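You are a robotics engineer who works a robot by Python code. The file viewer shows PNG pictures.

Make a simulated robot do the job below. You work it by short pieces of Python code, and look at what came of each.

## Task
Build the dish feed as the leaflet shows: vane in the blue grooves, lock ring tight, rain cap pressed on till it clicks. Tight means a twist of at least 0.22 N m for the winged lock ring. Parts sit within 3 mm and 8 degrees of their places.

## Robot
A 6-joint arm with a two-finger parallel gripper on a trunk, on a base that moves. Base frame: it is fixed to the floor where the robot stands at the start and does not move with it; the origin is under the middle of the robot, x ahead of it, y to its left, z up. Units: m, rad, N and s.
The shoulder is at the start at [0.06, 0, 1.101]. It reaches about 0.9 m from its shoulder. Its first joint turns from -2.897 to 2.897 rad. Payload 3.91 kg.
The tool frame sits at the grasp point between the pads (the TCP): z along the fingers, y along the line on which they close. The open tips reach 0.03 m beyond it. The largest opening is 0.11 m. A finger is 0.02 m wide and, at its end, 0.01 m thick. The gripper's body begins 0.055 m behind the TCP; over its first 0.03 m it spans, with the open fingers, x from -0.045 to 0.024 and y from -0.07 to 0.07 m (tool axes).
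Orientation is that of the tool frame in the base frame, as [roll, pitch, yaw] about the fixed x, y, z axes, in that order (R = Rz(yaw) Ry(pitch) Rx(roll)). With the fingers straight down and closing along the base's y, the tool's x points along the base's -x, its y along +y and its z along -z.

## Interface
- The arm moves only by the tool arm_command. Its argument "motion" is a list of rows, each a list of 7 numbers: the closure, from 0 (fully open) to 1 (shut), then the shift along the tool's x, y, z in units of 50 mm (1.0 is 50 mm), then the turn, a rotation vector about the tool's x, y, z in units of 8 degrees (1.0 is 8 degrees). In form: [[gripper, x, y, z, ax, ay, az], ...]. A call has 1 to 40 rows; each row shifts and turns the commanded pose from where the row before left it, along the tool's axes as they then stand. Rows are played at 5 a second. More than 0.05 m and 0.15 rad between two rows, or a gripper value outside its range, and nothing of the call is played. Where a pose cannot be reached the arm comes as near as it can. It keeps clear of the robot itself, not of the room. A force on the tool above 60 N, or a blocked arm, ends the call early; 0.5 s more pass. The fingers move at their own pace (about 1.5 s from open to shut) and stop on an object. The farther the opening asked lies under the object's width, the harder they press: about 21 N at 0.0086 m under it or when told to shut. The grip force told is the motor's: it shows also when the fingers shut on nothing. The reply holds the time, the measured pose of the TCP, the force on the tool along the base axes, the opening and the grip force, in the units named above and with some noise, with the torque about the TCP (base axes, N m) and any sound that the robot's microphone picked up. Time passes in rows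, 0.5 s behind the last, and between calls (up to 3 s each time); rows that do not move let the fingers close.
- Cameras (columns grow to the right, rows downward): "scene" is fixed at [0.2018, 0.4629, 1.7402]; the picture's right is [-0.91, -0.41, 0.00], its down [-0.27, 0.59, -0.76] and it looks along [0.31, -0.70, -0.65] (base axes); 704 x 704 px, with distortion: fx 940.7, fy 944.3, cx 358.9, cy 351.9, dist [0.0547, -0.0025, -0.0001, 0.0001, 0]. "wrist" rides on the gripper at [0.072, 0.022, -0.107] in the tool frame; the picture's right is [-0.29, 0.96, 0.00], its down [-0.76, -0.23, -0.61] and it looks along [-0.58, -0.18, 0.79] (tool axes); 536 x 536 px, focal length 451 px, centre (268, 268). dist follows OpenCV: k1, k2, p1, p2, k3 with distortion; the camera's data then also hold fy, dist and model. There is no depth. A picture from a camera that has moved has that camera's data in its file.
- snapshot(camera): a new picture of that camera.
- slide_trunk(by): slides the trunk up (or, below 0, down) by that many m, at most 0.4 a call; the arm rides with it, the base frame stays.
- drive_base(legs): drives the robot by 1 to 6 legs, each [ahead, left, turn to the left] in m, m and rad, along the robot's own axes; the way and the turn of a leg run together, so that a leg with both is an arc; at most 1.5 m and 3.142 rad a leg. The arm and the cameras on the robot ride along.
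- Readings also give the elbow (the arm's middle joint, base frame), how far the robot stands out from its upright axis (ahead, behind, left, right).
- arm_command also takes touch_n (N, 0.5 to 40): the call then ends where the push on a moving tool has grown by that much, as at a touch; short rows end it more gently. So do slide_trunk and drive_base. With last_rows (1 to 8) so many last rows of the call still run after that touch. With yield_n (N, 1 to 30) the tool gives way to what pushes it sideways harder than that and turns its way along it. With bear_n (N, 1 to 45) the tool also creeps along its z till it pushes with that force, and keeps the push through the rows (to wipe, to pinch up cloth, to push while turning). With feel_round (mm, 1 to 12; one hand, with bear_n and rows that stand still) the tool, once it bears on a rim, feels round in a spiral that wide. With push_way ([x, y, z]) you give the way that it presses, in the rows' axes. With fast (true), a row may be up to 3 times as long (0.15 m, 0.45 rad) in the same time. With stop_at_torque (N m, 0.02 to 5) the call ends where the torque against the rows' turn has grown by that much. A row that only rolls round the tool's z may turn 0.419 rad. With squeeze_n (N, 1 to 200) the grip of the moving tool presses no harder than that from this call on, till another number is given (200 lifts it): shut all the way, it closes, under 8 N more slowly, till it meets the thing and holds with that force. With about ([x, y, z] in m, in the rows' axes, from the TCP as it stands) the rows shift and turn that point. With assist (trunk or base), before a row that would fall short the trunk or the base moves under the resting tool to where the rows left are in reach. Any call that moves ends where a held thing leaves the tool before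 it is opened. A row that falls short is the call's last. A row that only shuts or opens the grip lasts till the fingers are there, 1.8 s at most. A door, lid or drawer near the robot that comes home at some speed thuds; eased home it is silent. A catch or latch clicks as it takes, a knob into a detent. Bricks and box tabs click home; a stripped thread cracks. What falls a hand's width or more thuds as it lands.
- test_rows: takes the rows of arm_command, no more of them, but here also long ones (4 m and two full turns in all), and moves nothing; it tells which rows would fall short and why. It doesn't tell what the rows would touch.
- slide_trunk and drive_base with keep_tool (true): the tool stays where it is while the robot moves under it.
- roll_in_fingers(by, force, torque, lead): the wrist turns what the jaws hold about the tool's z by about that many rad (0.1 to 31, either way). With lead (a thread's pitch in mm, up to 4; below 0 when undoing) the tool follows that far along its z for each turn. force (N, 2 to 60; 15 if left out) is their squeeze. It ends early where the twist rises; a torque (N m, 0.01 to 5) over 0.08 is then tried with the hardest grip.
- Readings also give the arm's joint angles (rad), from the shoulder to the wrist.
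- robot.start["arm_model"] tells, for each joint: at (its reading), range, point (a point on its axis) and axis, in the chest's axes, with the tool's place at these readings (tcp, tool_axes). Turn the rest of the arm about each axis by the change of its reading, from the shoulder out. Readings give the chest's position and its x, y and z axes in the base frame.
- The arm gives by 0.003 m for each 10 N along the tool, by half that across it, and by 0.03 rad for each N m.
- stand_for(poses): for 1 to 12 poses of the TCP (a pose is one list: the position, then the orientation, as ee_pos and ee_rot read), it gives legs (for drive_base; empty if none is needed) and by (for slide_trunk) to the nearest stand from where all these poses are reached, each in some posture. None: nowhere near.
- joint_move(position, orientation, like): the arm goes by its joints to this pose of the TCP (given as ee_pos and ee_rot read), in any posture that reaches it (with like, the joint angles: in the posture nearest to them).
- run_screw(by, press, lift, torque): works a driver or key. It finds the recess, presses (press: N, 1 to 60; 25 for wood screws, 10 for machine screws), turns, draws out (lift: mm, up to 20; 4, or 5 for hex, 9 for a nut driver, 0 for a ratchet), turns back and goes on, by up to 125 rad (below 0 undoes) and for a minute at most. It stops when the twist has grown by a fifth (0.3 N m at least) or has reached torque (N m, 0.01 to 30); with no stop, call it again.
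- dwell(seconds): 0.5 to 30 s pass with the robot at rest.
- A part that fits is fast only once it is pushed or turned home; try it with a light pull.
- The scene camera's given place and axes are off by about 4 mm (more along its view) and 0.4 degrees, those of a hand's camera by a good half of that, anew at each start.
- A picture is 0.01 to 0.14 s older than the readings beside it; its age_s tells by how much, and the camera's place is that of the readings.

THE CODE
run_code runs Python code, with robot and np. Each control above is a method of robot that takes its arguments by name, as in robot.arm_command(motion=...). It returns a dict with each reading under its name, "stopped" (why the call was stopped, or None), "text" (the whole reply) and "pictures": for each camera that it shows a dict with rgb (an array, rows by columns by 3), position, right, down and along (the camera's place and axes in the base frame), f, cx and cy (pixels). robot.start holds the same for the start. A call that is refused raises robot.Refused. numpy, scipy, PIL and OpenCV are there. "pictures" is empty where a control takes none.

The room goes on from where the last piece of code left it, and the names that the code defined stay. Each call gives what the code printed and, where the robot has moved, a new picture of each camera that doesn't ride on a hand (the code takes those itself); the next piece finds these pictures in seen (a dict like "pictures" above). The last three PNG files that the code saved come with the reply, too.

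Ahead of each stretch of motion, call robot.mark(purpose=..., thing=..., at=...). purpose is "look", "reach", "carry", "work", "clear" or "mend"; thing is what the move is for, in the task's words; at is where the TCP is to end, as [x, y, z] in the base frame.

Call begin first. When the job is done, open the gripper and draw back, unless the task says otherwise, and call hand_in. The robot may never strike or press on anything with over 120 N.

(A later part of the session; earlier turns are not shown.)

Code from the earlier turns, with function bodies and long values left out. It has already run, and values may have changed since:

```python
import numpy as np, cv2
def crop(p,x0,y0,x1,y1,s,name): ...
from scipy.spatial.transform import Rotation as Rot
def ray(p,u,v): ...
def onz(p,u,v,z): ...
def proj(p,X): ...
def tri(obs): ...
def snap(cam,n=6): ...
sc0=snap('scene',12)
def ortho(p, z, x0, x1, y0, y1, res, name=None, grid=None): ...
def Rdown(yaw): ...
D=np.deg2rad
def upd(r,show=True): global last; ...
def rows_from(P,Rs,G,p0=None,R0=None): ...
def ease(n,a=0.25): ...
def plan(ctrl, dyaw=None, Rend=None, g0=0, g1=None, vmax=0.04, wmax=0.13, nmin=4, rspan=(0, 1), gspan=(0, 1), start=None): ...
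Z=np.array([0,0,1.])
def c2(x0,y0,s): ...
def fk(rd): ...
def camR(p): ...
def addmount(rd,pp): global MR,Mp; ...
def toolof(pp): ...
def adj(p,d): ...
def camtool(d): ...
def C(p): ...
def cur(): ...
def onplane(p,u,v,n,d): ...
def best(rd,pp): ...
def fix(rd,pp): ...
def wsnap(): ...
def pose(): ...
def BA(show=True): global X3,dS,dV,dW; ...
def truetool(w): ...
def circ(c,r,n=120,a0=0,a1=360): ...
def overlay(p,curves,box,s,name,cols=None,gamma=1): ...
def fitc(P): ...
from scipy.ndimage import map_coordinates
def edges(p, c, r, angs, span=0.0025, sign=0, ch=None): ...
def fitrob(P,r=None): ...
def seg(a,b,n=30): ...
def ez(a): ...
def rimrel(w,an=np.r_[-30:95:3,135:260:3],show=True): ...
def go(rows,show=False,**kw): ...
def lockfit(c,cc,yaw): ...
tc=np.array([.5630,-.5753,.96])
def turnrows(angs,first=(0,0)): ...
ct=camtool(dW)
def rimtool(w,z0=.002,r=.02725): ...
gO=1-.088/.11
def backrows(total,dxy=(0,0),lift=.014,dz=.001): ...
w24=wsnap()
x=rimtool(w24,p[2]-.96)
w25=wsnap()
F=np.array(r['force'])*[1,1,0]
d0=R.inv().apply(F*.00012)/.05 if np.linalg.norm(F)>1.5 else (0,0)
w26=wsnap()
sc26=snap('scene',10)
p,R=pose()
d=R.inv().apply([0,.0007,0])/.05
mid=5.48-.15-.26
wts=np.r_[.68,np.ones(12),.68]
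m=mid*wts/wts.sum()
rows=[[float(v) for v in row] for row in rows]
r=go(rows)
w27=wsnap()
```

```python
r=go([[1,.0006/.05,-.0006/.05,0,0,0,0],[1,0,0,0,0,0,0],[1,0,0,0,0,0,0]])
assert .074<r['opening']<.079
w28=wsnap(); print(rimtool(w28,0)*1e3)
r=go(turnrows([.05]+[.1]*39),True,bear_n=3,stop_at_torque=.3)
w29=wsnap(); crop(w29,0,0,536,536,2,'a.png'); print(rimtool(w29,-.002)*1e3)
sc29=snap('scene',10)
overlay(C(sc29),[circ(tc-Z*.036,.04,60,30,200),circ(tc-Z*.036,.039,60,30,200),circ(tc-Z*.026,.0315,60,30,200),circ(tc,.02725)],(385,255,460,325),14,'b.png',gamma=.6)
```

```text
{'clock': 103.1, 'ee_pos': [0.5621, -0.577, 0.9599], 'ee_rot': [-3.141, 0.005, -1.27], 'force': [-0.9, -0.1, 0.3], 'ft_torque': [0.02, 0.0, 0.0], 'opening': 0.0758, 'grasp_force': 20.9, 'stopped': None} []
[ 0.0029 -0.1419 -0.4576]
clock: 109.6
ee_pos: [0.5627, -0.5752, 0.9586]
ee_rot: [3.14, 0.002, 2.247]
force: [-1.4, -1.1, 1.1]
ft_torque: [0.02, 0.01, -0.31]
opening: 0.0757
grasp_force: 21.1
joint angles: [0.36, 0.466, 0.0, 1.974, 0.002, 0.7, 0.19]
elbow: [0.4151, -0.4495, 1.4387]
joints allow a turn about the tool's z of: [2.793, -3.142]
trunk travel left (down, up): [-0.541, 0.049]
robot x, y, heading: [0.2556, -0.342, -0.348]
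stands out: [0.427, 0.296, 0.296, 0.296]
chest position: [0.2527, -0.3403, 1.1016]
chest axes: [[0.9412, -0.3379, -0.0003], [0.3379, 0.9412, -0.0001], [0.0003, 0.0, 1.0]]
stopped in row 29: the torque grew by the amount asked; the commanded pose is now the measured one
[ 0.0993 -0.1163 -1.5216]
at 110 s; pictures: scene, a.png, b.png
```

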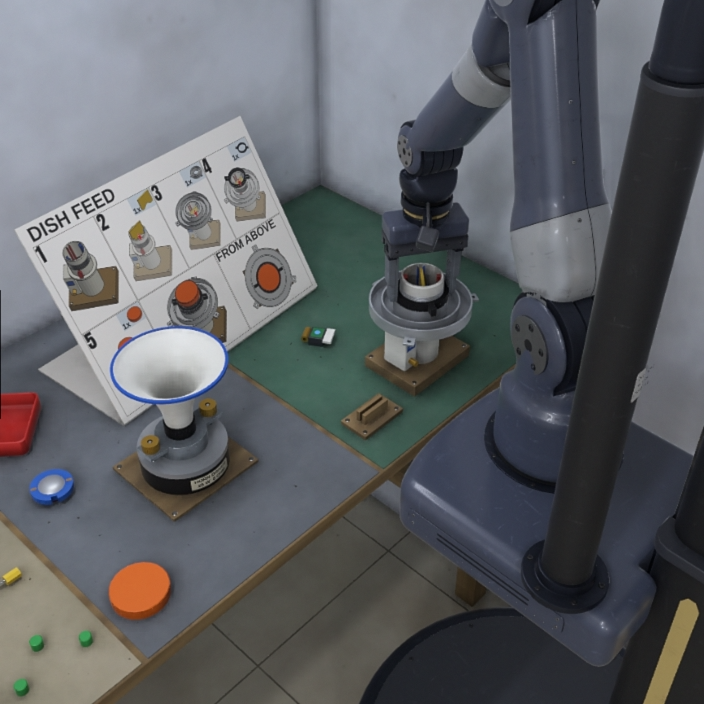

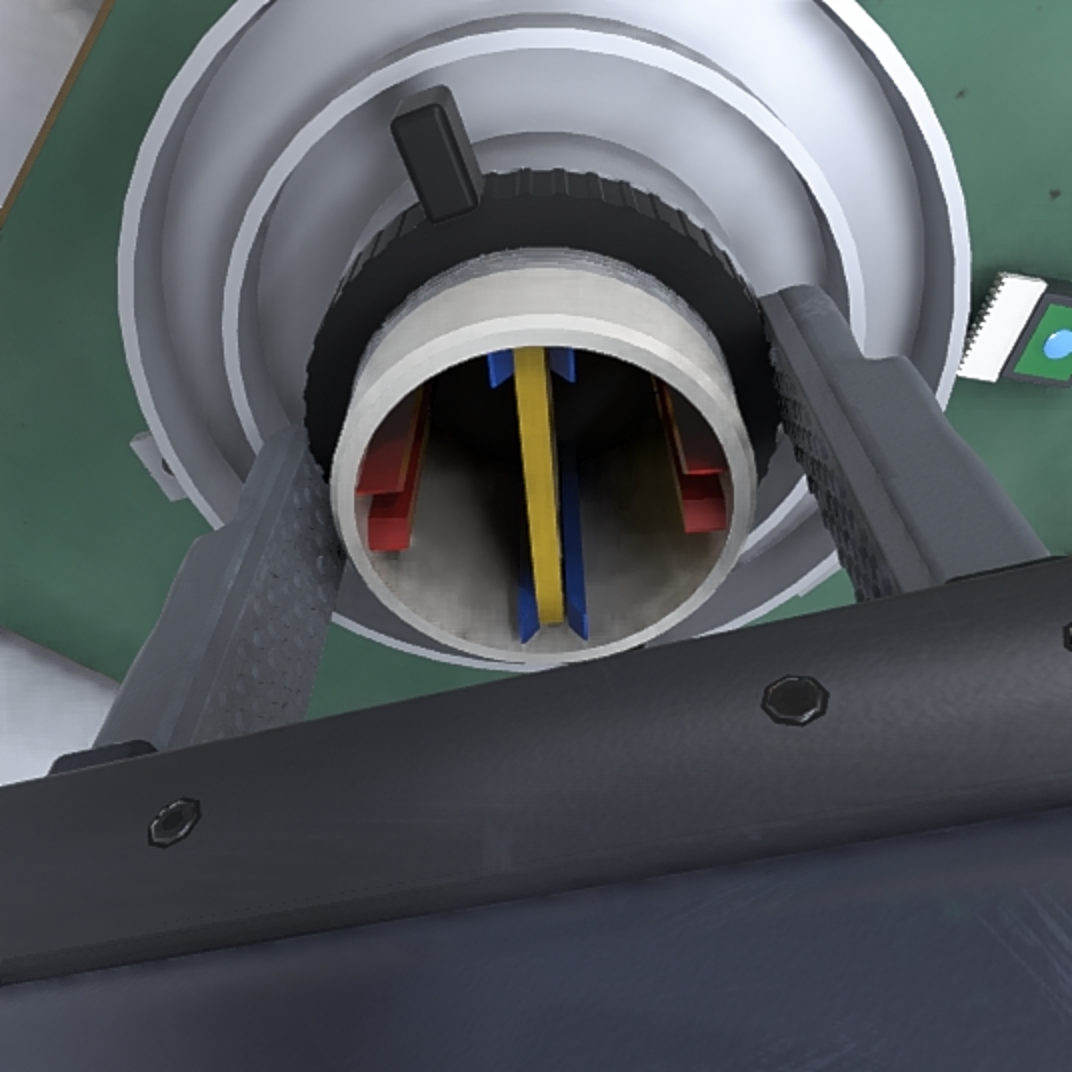

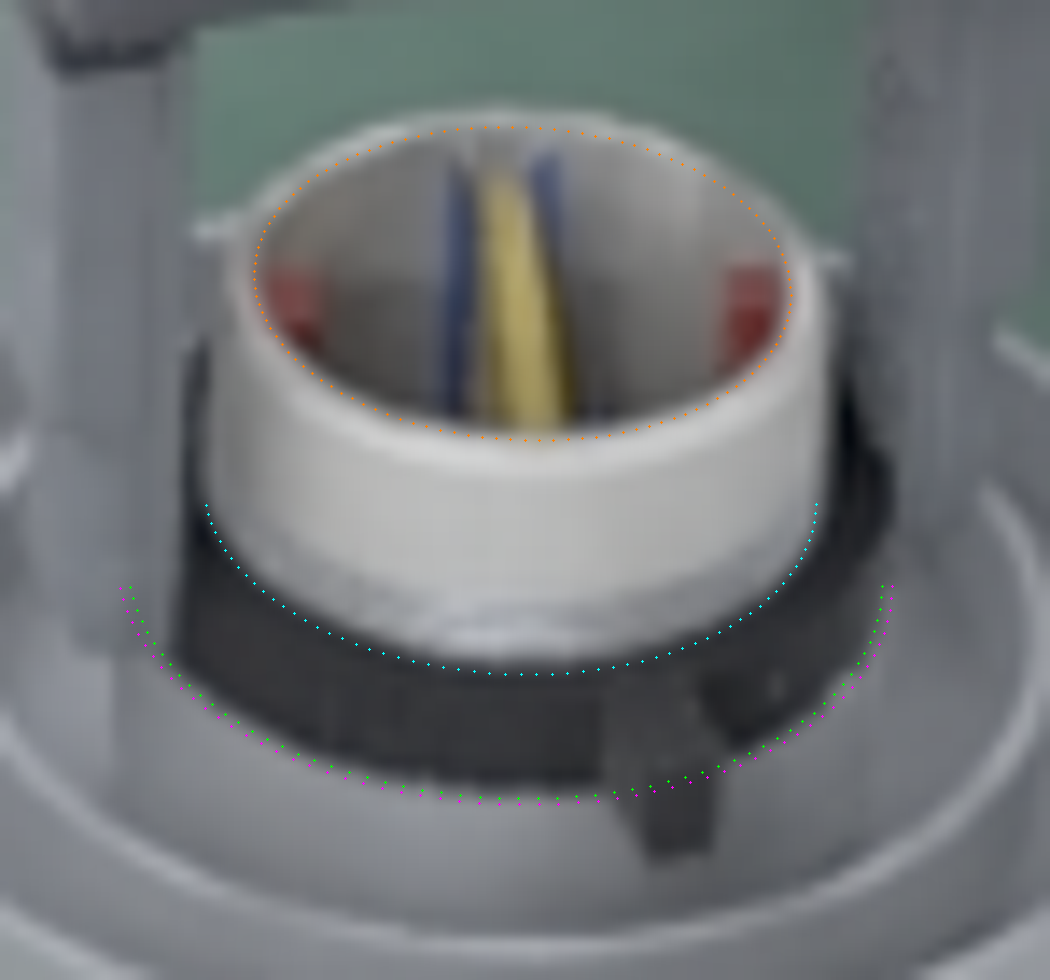

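```python
r=go(turnrows([.008,.008,.008,0,0,0]),True)
w30=wsnap()
def angdiff(wa,wb,cc,r0,r1,a0,a1):
    an=np.arange(a0,a1,.1); rr=np.linspace(r0,r1,12)
    def prof(w,sh):
        P=np.array(cc)+(rr[:,None,None]*np.stack([np.cos(D(an+sh)),np.sin(D(an+sh)),0*an],-1)[None]).reshape(-1,3); uv=proj(ct,P)
        v=map_coordinates(w['rgb'].mean(2),[uv[:,1]-.5,uv[:,0]-.5],order=1); return (v-v.mean())/v.std()
    a=prof(wa,0); s=np.arange(-4,4,.05); return s[np.argmax([a@prof(wb,x) for x in s])]
print('tube in tool',angdiff(w29,w30,[0,0,.005],.012,.02,0,360),'wing in tool',angdiff(w29,w30,[0,0,.02],.046,.05,-10,20), angdiff(w28,w29,[0,0,.02],.046,.05,-10,20))
```

```text
clock: 110.9
ee_pos: [0.5627, -0.5752, 0.9586]
ee_rot: [3.14, 0.002, 2.247]
force: [-1.3, -0.6, 1.8]
mean force: [-1.58, -0.24, 0.68]
ft_torque: [0.03, 0.01, 0.32]
opening: 0.0757
grasp_force: 20.5
joint angles: [0.36, 0.466, 0.0, 1.972, 0.002, 0.7, 0.19]
elbow: [0.4151, -0.4495, 1.4387]
joints allow a turn about the tool's z of: [2.793, -3.142]
trunk travel left (down, up): [-0.541, 0.049]
robot x, y, heading: [0.2556, -0.342, -0.346]
stands out: [0.427, 0.296, 0.296, 0.296]
chest position: [0.2526, -0.3403, 1.1016]
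chest axes: [[0.9412, -0.3379, -0.0003], [0.3379, 0.9412, -0.0001], [0.0003, 0.0, 1.0]]
tube in tool -1.4210854715202004e-14 wing in tool -1.4210854715202004e-14 -4.0
at 111 s; pictures: scene
```

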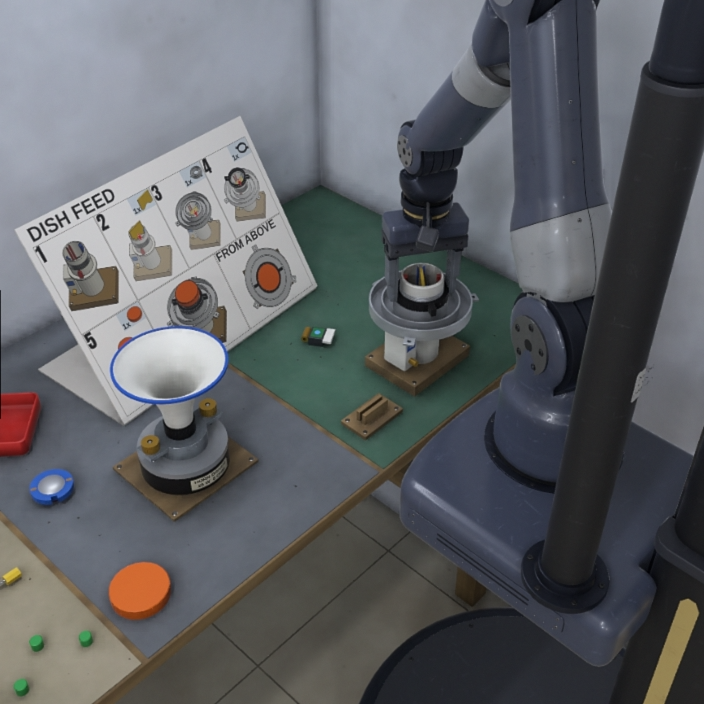

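```python
s_=C(sc0); Q=c2(100,550,12)
top=[Q(*a) for a in [(104,500),(250,245),(530,141),(760,232),(843,400),(720,625),(420,746),(200,690)]]
bot=[Q(*a) for a in [(220,775),(420,843),(620,795),(790,650),(848,480)]]
print(fitc([onz(s_,*a,.8) for a in bot]))
for z in (.812,.814,.816): print(z,fitc([onz(s_,*a,z) for a in top]))
kc=np.r_[fitc([onz(s_,*a,.814) for a in top])[0][:2],.814]
p,R=pose()
robot.mark(purpose='clear',thing='lock ring',at=[float(p[0]),float(p[1]),1.008])
r=go([[gO,0,0,0,0,0,0]]+plan([p+Z*.05],g0=gO,vmax=.022))
w31=wsnap(); crop(w31,0,0,536,536,2,'b.png')
assert r['stopped'] is None and r['opening']>.085
robot.mark(purpose='reach',thing='rain cap',at=[float(kc[0]),float(kc[1]),.833])
gC=1-.086/.11
rows=plan([[.56,-.48,1.06],[.56,-.15,1.08],[kc[0]-.02,kc[1]+.02,1.03],[kc[0],kc[1],.872]],Rend=Rdown(D(150)),g0=gO,g1=gC,vmax=.042)
print(np.c_[np.linalg.norm(plan.P[:,:2]-[.766,-.242],axis=1),np.linalg.norm(plan.P[:,:2]-[.31,-.36],axis=1),plan.P[:,2]].T)
assert np.linalg.norm(plan.P[:,:2]-[.766,-.242],axis=1).min()>.165
t=robot.test_rows(motion=rows)['text'];print(t); assert 'every row' in t
r=go(rows,True)
w32=wsnap(); crop(w32,0,0,536,536,2,'a.png')
```

```text
(array([ 0.7039, -0.0455,  0.0344]), np.float64(0.0003036476216101702))
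0.812 (array([ 0.7053, -0.0476,  0.035 ]), np.float64(0.0007456969651731676))
0.814 (array([ 0.7043, -0.0465,  0.0349]), np.float64(0.0007440892728165643))
0.816 (array([ 0.7032, -0.0454,  0.0348]), np.float64(0.0007424815803413753))
{'clock': 112.5, 'ee_pos': [0.5644, -0.5742, 1.0101], 'ee_rot': [3.141, 0.002, 2.236], 'force': [0.1, -0.2, 0.6], 'ft_torque': [-0.02, 0.02, -0.04], 'opening': 0.0881, 'grasp_force': 0.0, 'stopped': None} []
[[0.3839 0.3698 0.3474 0.3192 0.2887 0.2591 0.2318 0.2074 0.1874 0.1731
  0.1657 0.1657 0.1723 0.1834 0.1957 0.2052 0.2089 0.208  0.2059 0.205 ]
 [0.3284 0.3175 0.3016 0.2846 0.2707 0.263  0.2626 0.2696 0.2836 0.3037
  0.3287 0.3575 0.389  0.4215 0.4527 0.4787 0.4947 0.5016 0.5035 0.5037]
 [1.0129 1.0198 1.0281 1.036  1.0424 1.047  1.05   1.0513 1.0508 1.0484
  1.0436 1.036  1.0246 1.0083 0.9855 0.9558 0.9237 0.8962 0.8782 0.872 ]]
every row is in reach
clock: 117.7
ee_pos: [0.704, -0.0476, 0.872]
ee_rot: [3.141, 0.003, 2.617]
force: [-0.3, -0.7, -1.2]
ft_torque: [0.02, 0.04, -0.01]
opening: 0.0881
grasp_force: 0.0
joint angles: [-1.016, 0.965, 0.0, 1.377, -0.002, 0.798, 1.196]
elbow: [0.5311, -0.1882, 1.3334]
joints allow a turn about the tool's z of: [1.745, -4.189]
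trunk travel left (down, up): [-0.541, 0.049]
robot x, y, heading: [0.2556, -0.342, -0.348]
stands out: [0.381, 0.296, 0.488, 0.296]
chest position: [0.2533, -0.3394, 1.1018]
chest axes: [[0.9412, -0.3379, -0.0004], [0.3379, 0.9412, -0.0016], [0.0009, 0.0013, 1.0]]
at 118 s; pictures: scene, b.png, a.png
```

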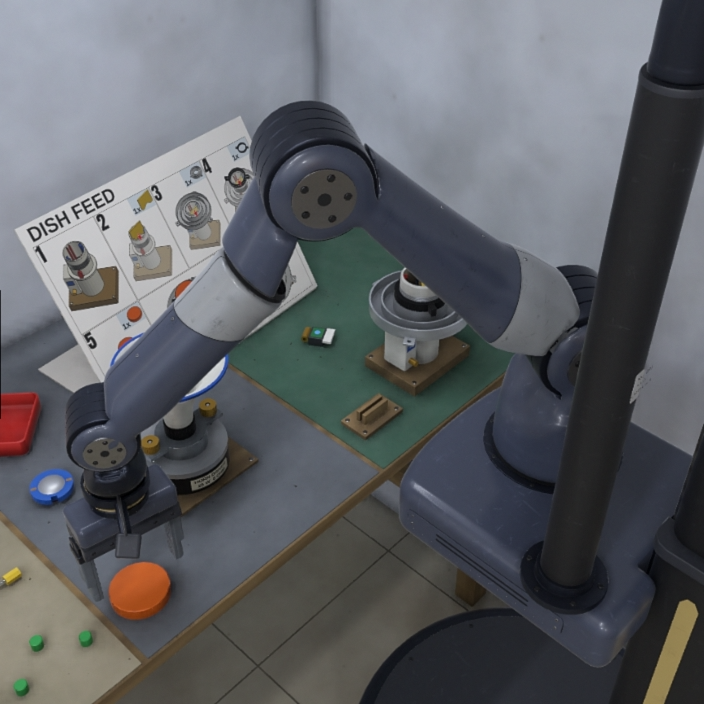

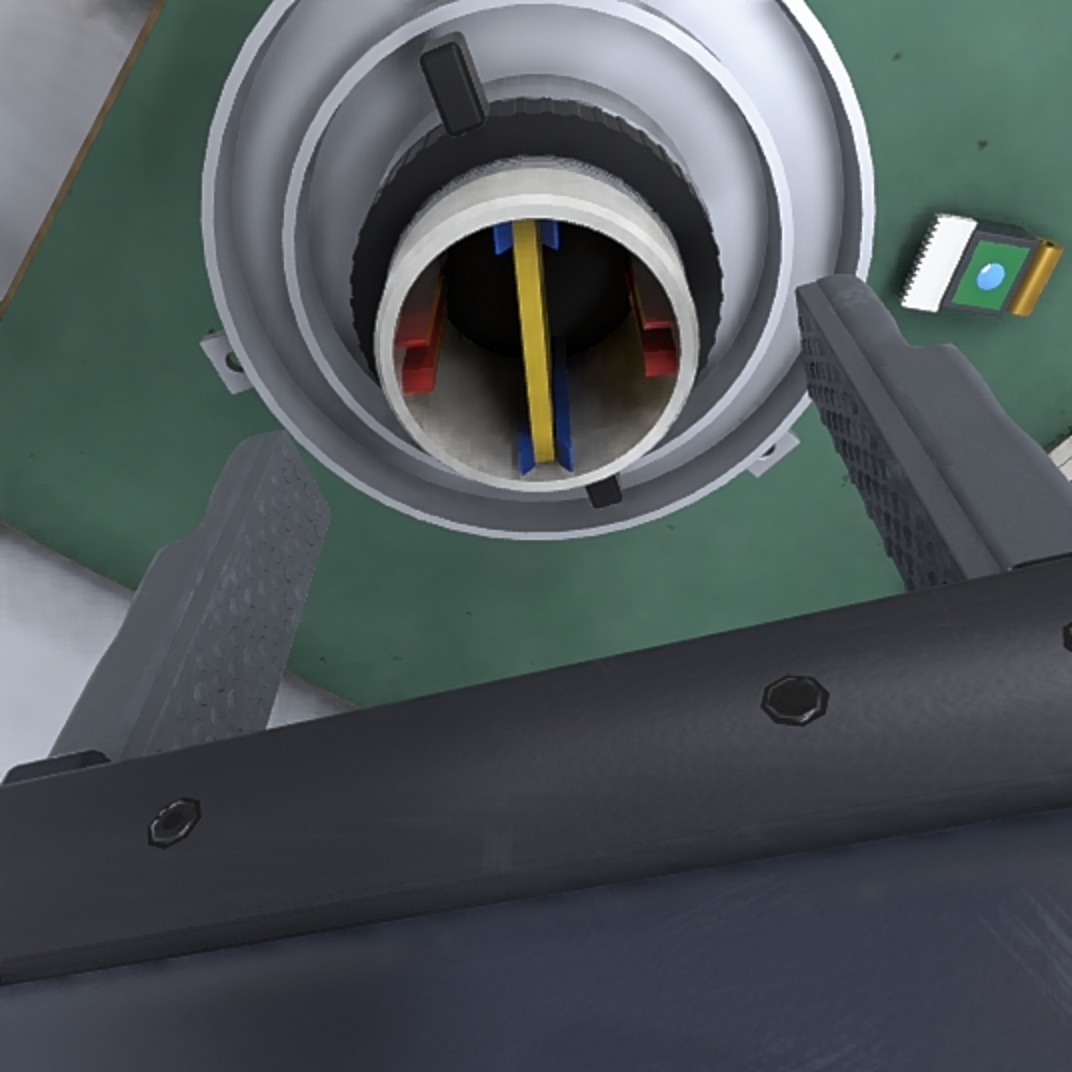

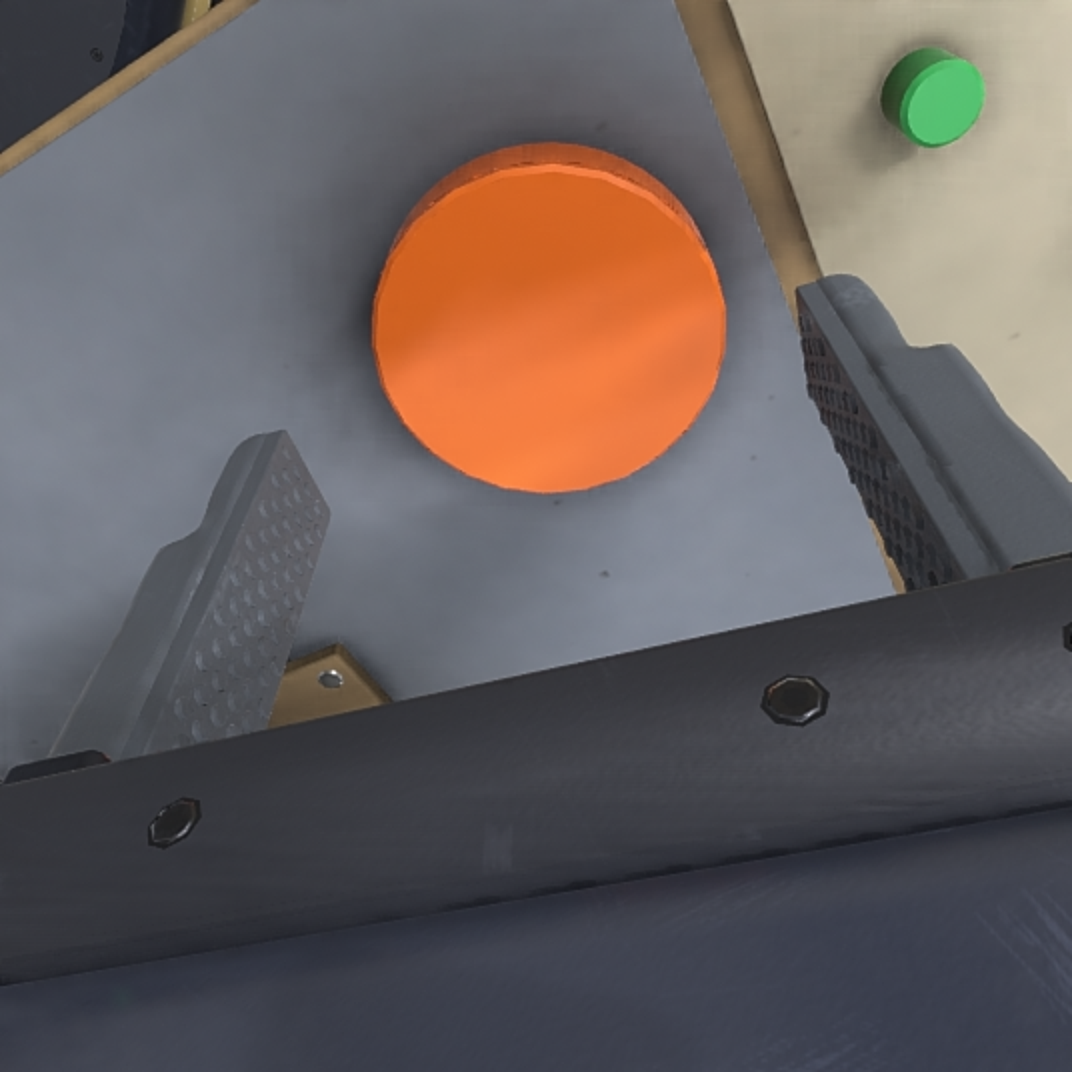

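```python
def capfit(c,cc,yaw,h=.014,up=1):
    e1=edges(c,cc,.0345,yaw+np.r_[85:245:2]*up,sign=-1,ch=[1,0,-1],span=.004); e2=edges(c,np.array(cc)-Z*h*up,.0345,yaw+np.r_[-65:30:2]*up,sign=-1,ch=[1,0,-1],span=.004)
    a=[onz(c,*q,cc[2]) for q in e1]; b=[onz(c,*q,cc[2]-h*up) for q in e2]
    print(fitrob(a),fitrob(b),fitrob(a+b)); return np.r_[fitrob(a+b)[0][:2],cc[2]]
kc=capfit(C(w32),kc,150); p,R=truetool(w32); print(p,R.as_euler('xyz'))
assert np.linalg.norm((kc-p)[:2])<.005
q=p+(kc-p)*.85
rows=plan([[q[0],q[1],.85],[q[0],q[1],.832]],Rend=Rdown(D(150)),g0=gC,g1=1-.08/.11,vmax=.012,start=(p,R))
r=go(rows,touch_n=5)
w33=wsnap(); p,R=truetool(w33); k1=capfit(C(w33),kc,150); print(p,R.inv().apply(k1-p))
if r['stopped'] is None and p[2]<.8345 and abs(R.inv().apply(k1-p)[0])<.002:
    r=go([[1,0,0,0,0,0,0]])
    w33=wsnap(); p,R=truetool(w33); k1=capfit(C(w33),kc,150); print(p,R.as_euler('xyz'),R.inv().apply(k1-p))
crop(w33,0,0,536,536,2,'a.png')
```

```text
(array([ 0.7062, -0.0477,  0.0348]), np.float64(0.06904194530456959)) (array([ 0.7063, -0.0478,  0.0351]), np.float64(0.03332861095747819)) (array([ 0.7061, -0.0476,  0.0349]), np.float64(0.05170483770487386))
[ 0.7041 -0.0473  0.8718] [-3.1414  0.0017  2.6175]
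{'clock': 120.1, 'ee_pos': [0.7025, -0.049, 0.8329], 'ee_rot': [-3.137, 0.001, 2.62], 'force': [0.4, -1.0, 0.0], 'ft_torque': [0.03, 0.01, -0.02], 'opening': 0.0806, 'grasp_force': 0.0, 'stopped': "stopped in row 4: the force on the tool changed by as much as was asked; the commanded pose now lies on the row's line, as far along as the tool got"} []
(array([ 0.7064, -0.0485,  0.0345]), np.float64(0.08043202816245335)) (array([ 0.7063, -0.0485,  0.035 ]), np.float64(0.02207482568198499)) (array([ 0.7062, -0.0483,  0.0348]), np.float64(0.05146483543420205))
[ 0.7027 -0.0482  0.8322] [-0.0031  0.0017  0.0182]
at 120 s; pictures: scene, a.png
```

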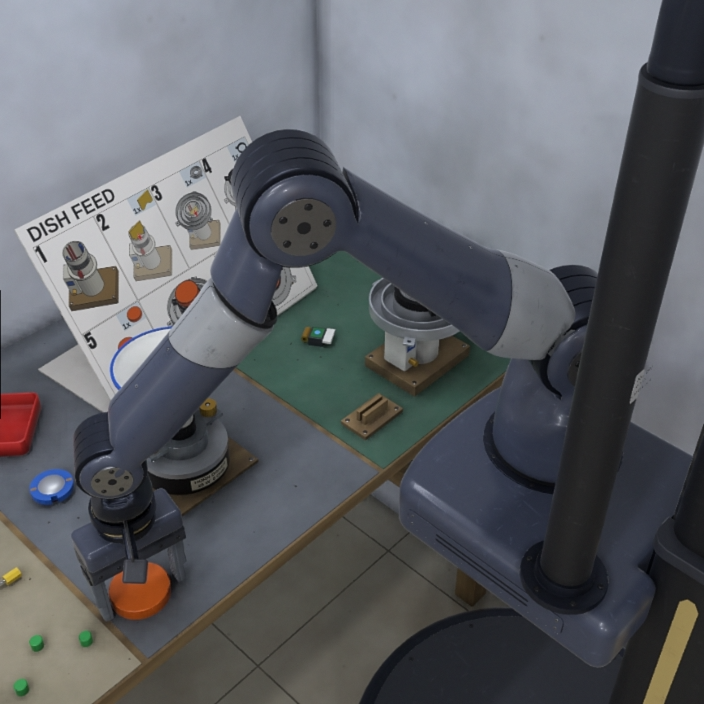

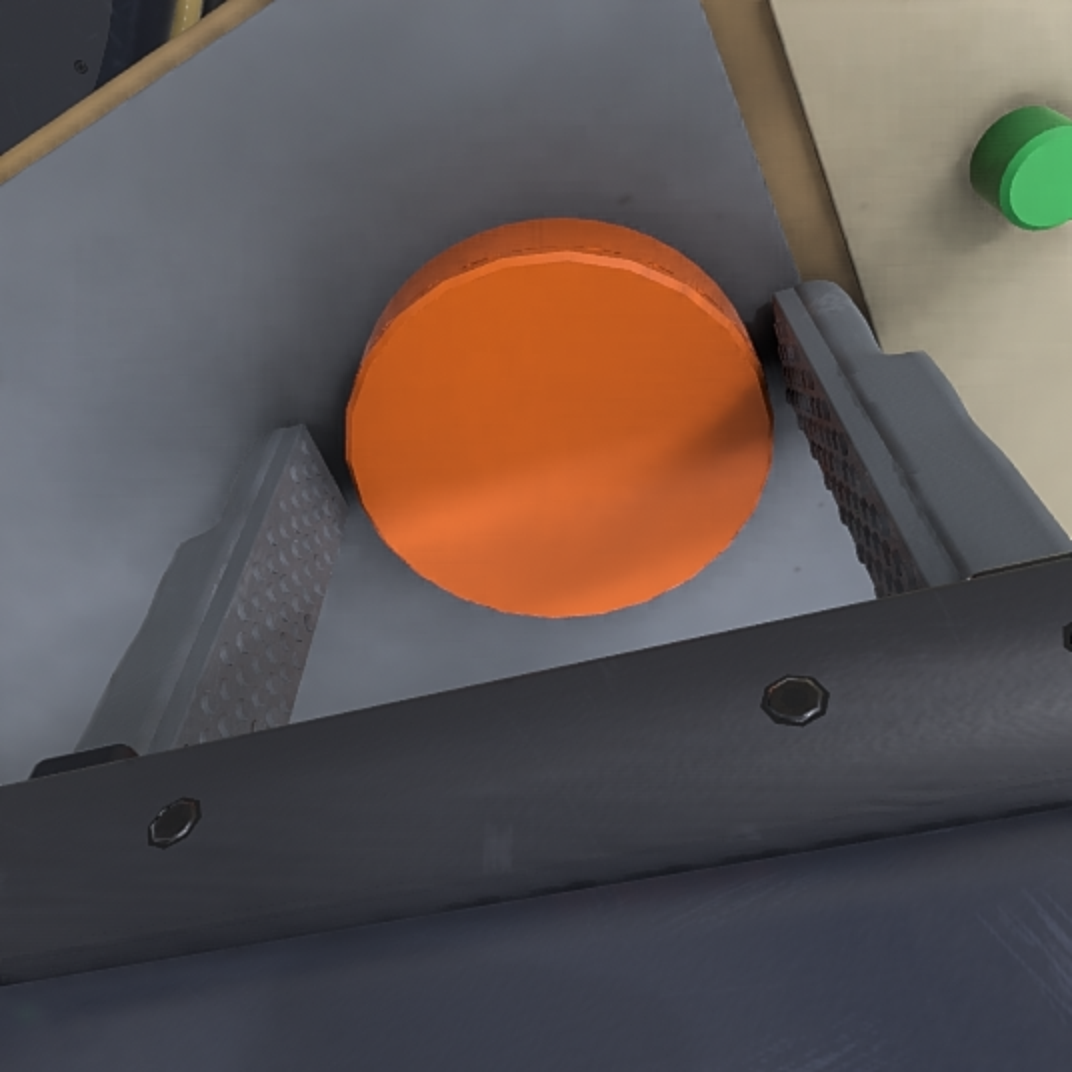

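```python
g=1-.08/.11
r=go([[g,-.0028/.05,.0017/.05,-.0007/.05,0,0,0],[1,0,0,0,0,0,0]])
w34=wsnap(); p,R=truetool(w34); k1=capfit(C(w34),kc,150); print(p,R.as_euler('xyz'),R.inv().apply(k1-p))
crop(w34,0,0,536,536,2,'a.png')
```

```text
{'clock': 121.4, 'ee_pos': [0.7066, -0.0481, 0.8336], 'ee_rot': [-3.14, -0.002, 2.62], 'force': [-1.0, 0.0, -0.2], 'ft_torque': [0.04, 0.0, 0.01], 'opening': 0.0689, 'grasp_force': 21.0, 'stopped': None} []
(array([ 0.7054, -0.0472,  0.0345]), np.float64(0.07125274650447017)) (array([ 0.7052, -0.0471,  0.035 ]), np.float64(0.0253292054954897)) (array([ 0.7051, -0.0469,  0.0348]), np.float64(0.04968267210793756))
[ 0.7062 -0.0474  0.8332] [-3.1414 -0.0044  2.6195] [ 0.0011 -0.0002  0.0193]
at 121 s; pictures: scene, a.png
```

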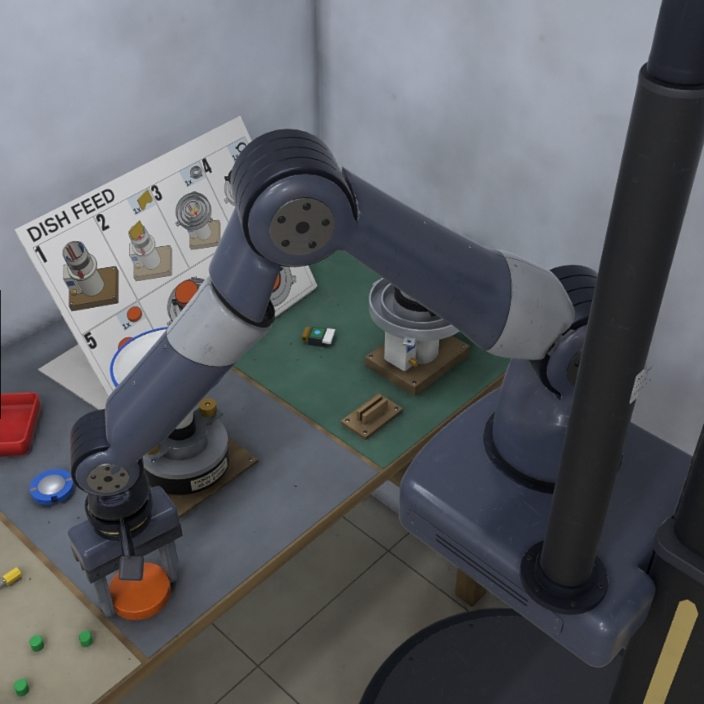

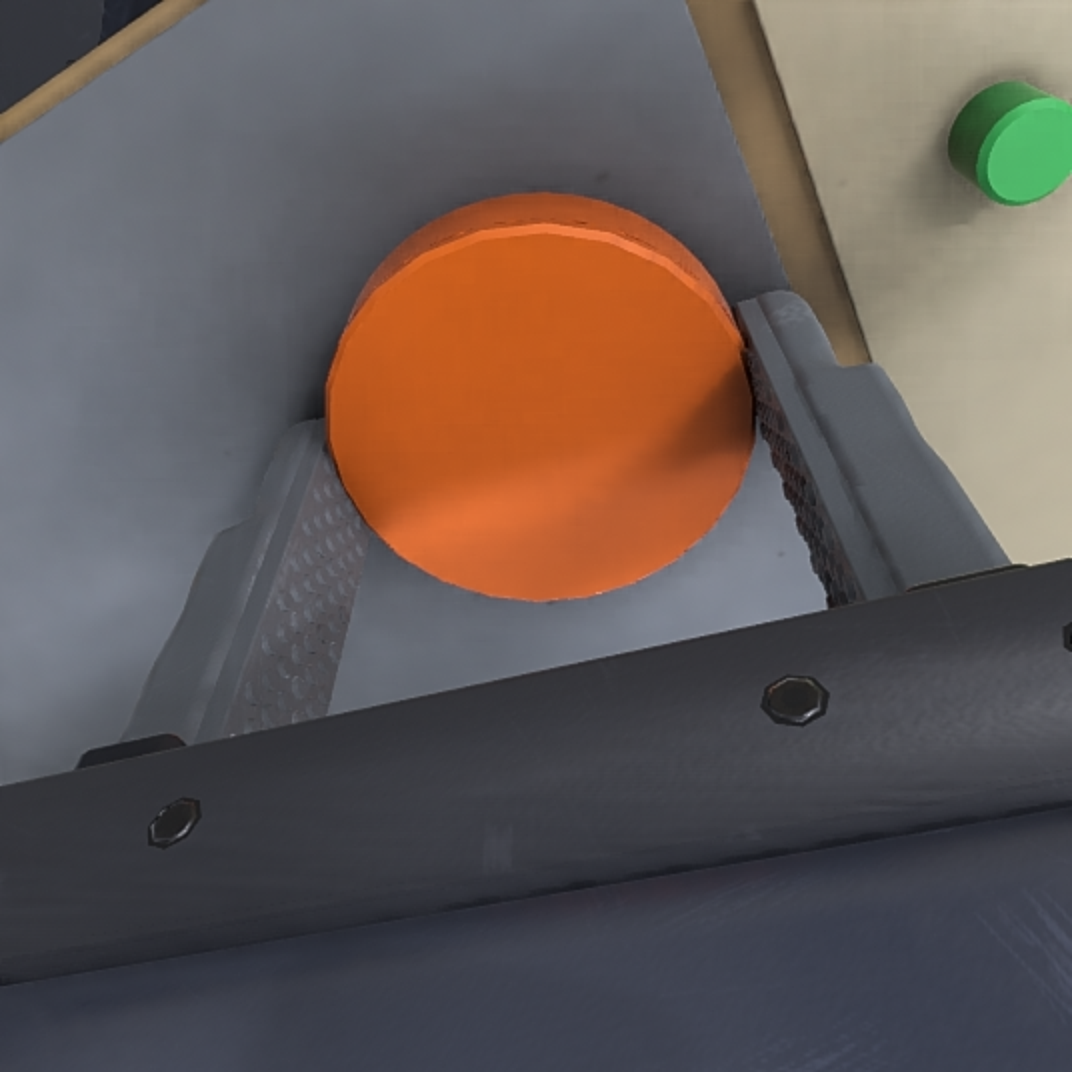

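```python
offC=np.array([.0014,-.0002,0]); RC=Rdown(D(135)); tc=np.array([.5628,-.5753,.96])
goal=tc-RC.apply(offC)+Z*.049
robot.mark(purpose='carry',thing='rain cap',at=[float(goal[0]),float(goal[1]),.983])
rows=plan([[p[0]-.01,p[1]+.02,1.02],[.55,-.10,1.10],[.57,-.40,1.06],goal+[0,0,.05],goal],Rend=RC,g0=1,vmax=.038,start=(p,R))
dh=np.linalg.norm(plan.P[:,:2]-[.766,-.242],axis=1);print(np.c_[dh,plan.P[:,2]].T); assert dh.min()>.165
t=robot.test_rows(motion=rows)['text'];print(t); assert 'every row' in t
r=go(rows,True)
w35=wsnap(); crop(w35,0,0,536,536,2,'a.png'); sc35=snap('scene'); crop(sc35,360,210,490,340,8,'b.png')
```

```text
[[0.2042 0.2058 0.2077 0.2086 0.2069 0.2013 0.1926 0.1827 0.1741 0.1694
  0.1701 0.177  0.1897 0.2076 0.2294 0.2543 0.2816 0.3104 0.3387 0.3635
  0.3818 0.3898 0.3905]
 [0.8384 0.8533 0.8769 0.9068 0.9397 0.9711 0.9974 1.0179 1.0331 1.0439
  1.0513 1.0561 1.0588 1.0598 1.0594 1.0577 1.0546 1.0502 1.044  1.036
  1.0256 1.0141 1.009 ]]
every row is in reach
clock: 127.1
ee_pos: [0.564, -0.5783, 1.0093]
ee_rot: [-3.138, -0.002, 2.356]
force: [0.8, -0.4, -0.2]
ft_torque: [0.0, 0.02, -0.01]
opening: 0.0689
grasp_force: 21.0
joint angles: [0.36, 0.347, 0.0, 1.923, -0.002, 0.873, 0.084]
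elbow: [0.3836, -0.4241, 1.4513]
joints allow a turn about the tool's z of: [2.793, -2.967]
trunk travel left (down, up): [-0.541, 0.049]
robot x, y, heading: [0.2556, -0.342, -0.348]
stands out: [0.428, 0.296, 0.296, 0.296]
chest position: [0.2528, -0.342, 1.1012]
chest axes: [[0.9412, -0.3379, -0.0004], [0.3379, 0.9412, -0.0002], [0.0004, 0.0, 1.0]]
at 127 s; pictures: scene, a.png, b.png
```

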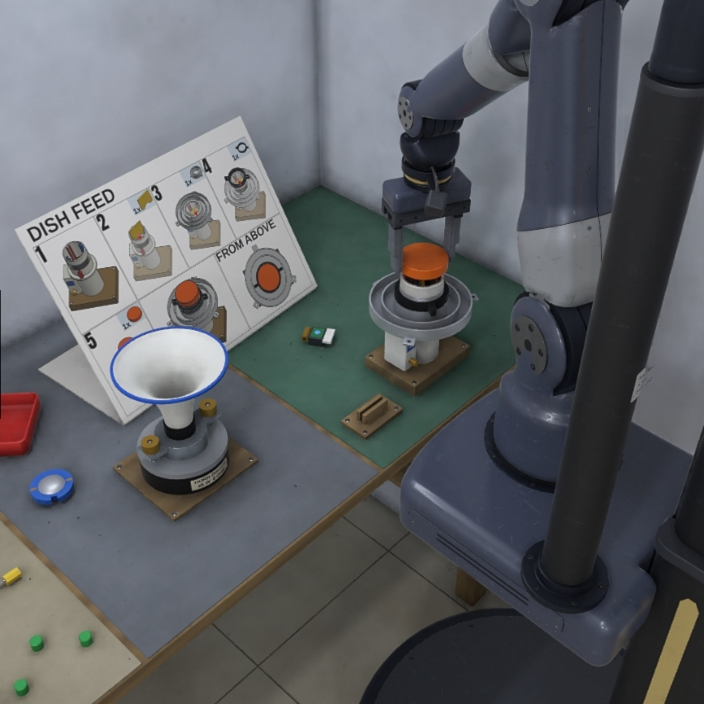

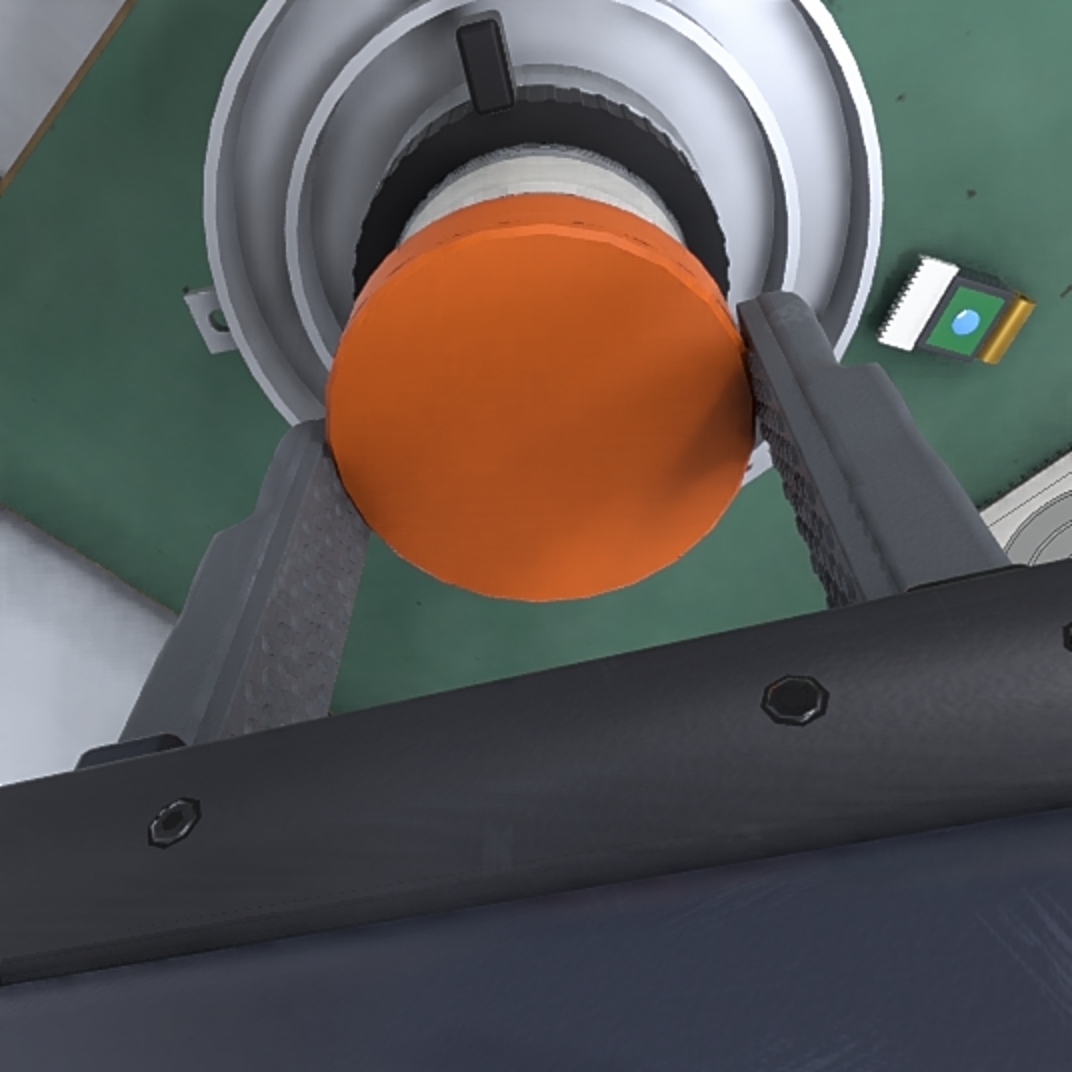

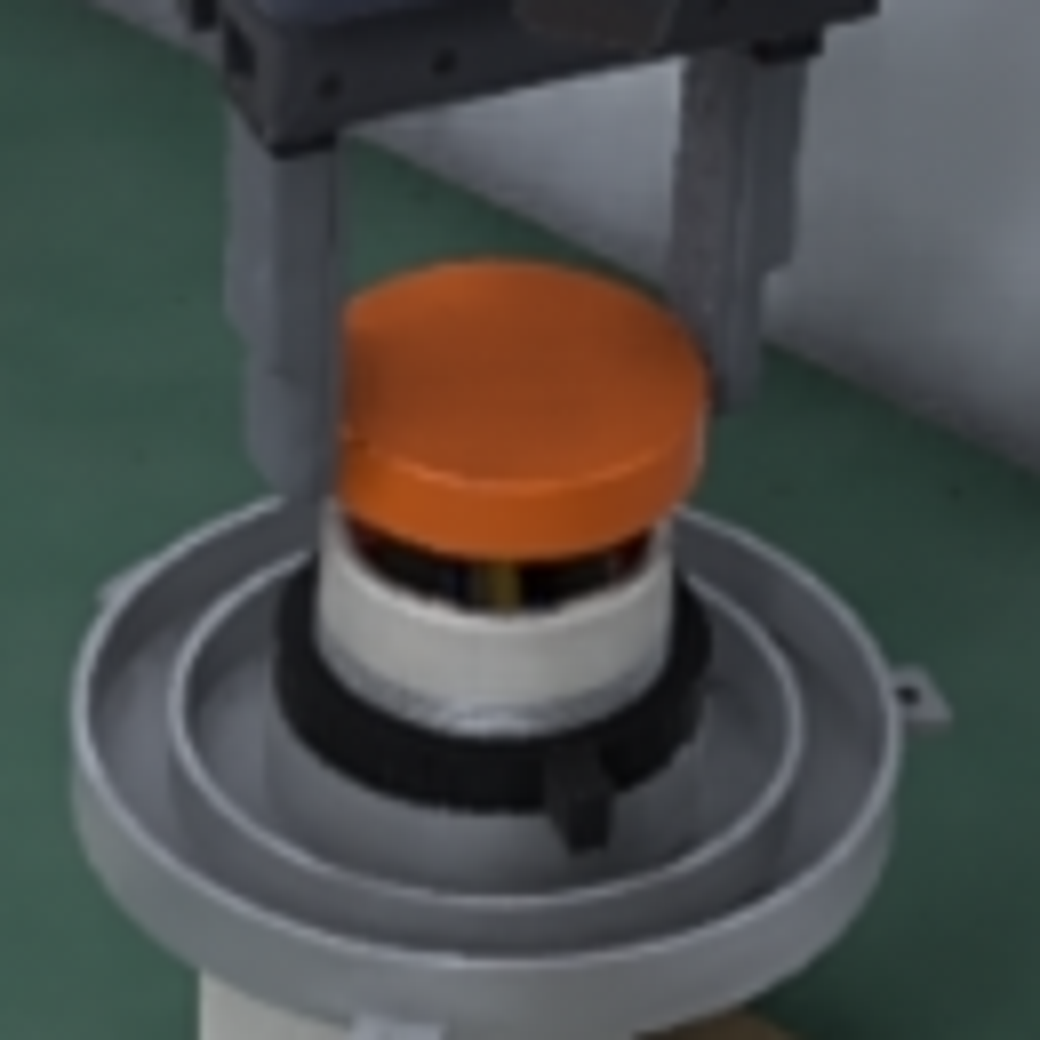

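```python
def axisfit(w,yaw=135):
    c=C(w)
    e1=edges(c,[tc[0],tc[1],.9345],.0314,yaw+np.r_[-65:30:2],sign=-1,span=.003); a=fitrob([onz(c,*q,.9345) for q in e1],.0316)[0][:2] if len(e1)>8 else None
    e2=edges(c,[tc[0],tc[1],.918],.075,yaw+np.r_[-100:-65:1,35:90:1],sign=-1,span=.003,ch=[1,0,0]); b=fitrob([onz(c,*q,.918) for q in e2],.075)[0][:2]
    return a,b
c31,_,_=rimrel(w31,np.r_[0:360:3]); a31,b31=axisfit(w31,128); print(a31-c31[:2],b31-c31[:2])
def capoff(w):
    a,b=axisfit(w); p,R=truetool(w); cb=p+R.apply(offC+[0,0,.0325]); ax=[a-a31+c31[:2],b-b31+c31[:2]]
    print('axis',ax,'cap bottom',cb,'rot',R.as_euler('xyz')); return np.r_[np.mean(ax,0)-cb[:2],0],p,R
corr,p,R=capoff(w35); print(corr); assert np.linalg.norm(corr)<.004
q=p+corr*.8; q[2]=.996
r=go(plan([q+Z*.005,q],Rend=Rdown(D(135))*Rot.from_rotvec([0,.002,0]),g0=1,vmax=.006,start=(p,R)))
w36=wsnap(); corr,p,R=capoff(w36); print(corr); crop(w36,0,0,536,536,2,'a.png'); sc36=snap('scene')
overlay(C(sc36),[circ([tc[0],tc[1],p[2]-.0325],.035),circ([tc[0],tc[1],p[2]-.0185],.0345)],(385,245,460,315),14,'b.png')
```

```text
rim [ 0.5635 -0.5753  0.0274] 0.04450987121786855 tool [ 0.5641 -0.574   1.0101] [3.1397 0.0025 2.2364]
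[ 0.001  -0.0025] [ 0.0006 -0.0004]
axis [array([ 0.5624, -0.5746]), array([ 0.5632, -0.5768])] cap bottom [ 0.563  -0.5769  0.9768] rot [-3.1396 -0.0014  2.3549]
[-0.0001  0.0013  0.    ]
{'clock': 128.1, 'ee_pos': [0.5651, -0.5758, 0.9973], 'ee_rot': [-3.138, -0.004, 2.356], 'force': [-0.1, 0.3, 0.7], 'ft_torque': [0.03, 0.01, -0.01], 'opening': 0.0689, 'grasp_force': 21.2, 'stopped': None} []
axis [array([ 0.5621, -0.5741]), array([ 0.5629, -0.5764])] cap bottom [ 0.5636 -0.5749  0.9642] rot [-3.1389 -0.0031  2.3543]
[-0.0011 -0.0003  0.    ]
at 128 s; pictures: scene, a.png, b.png
```

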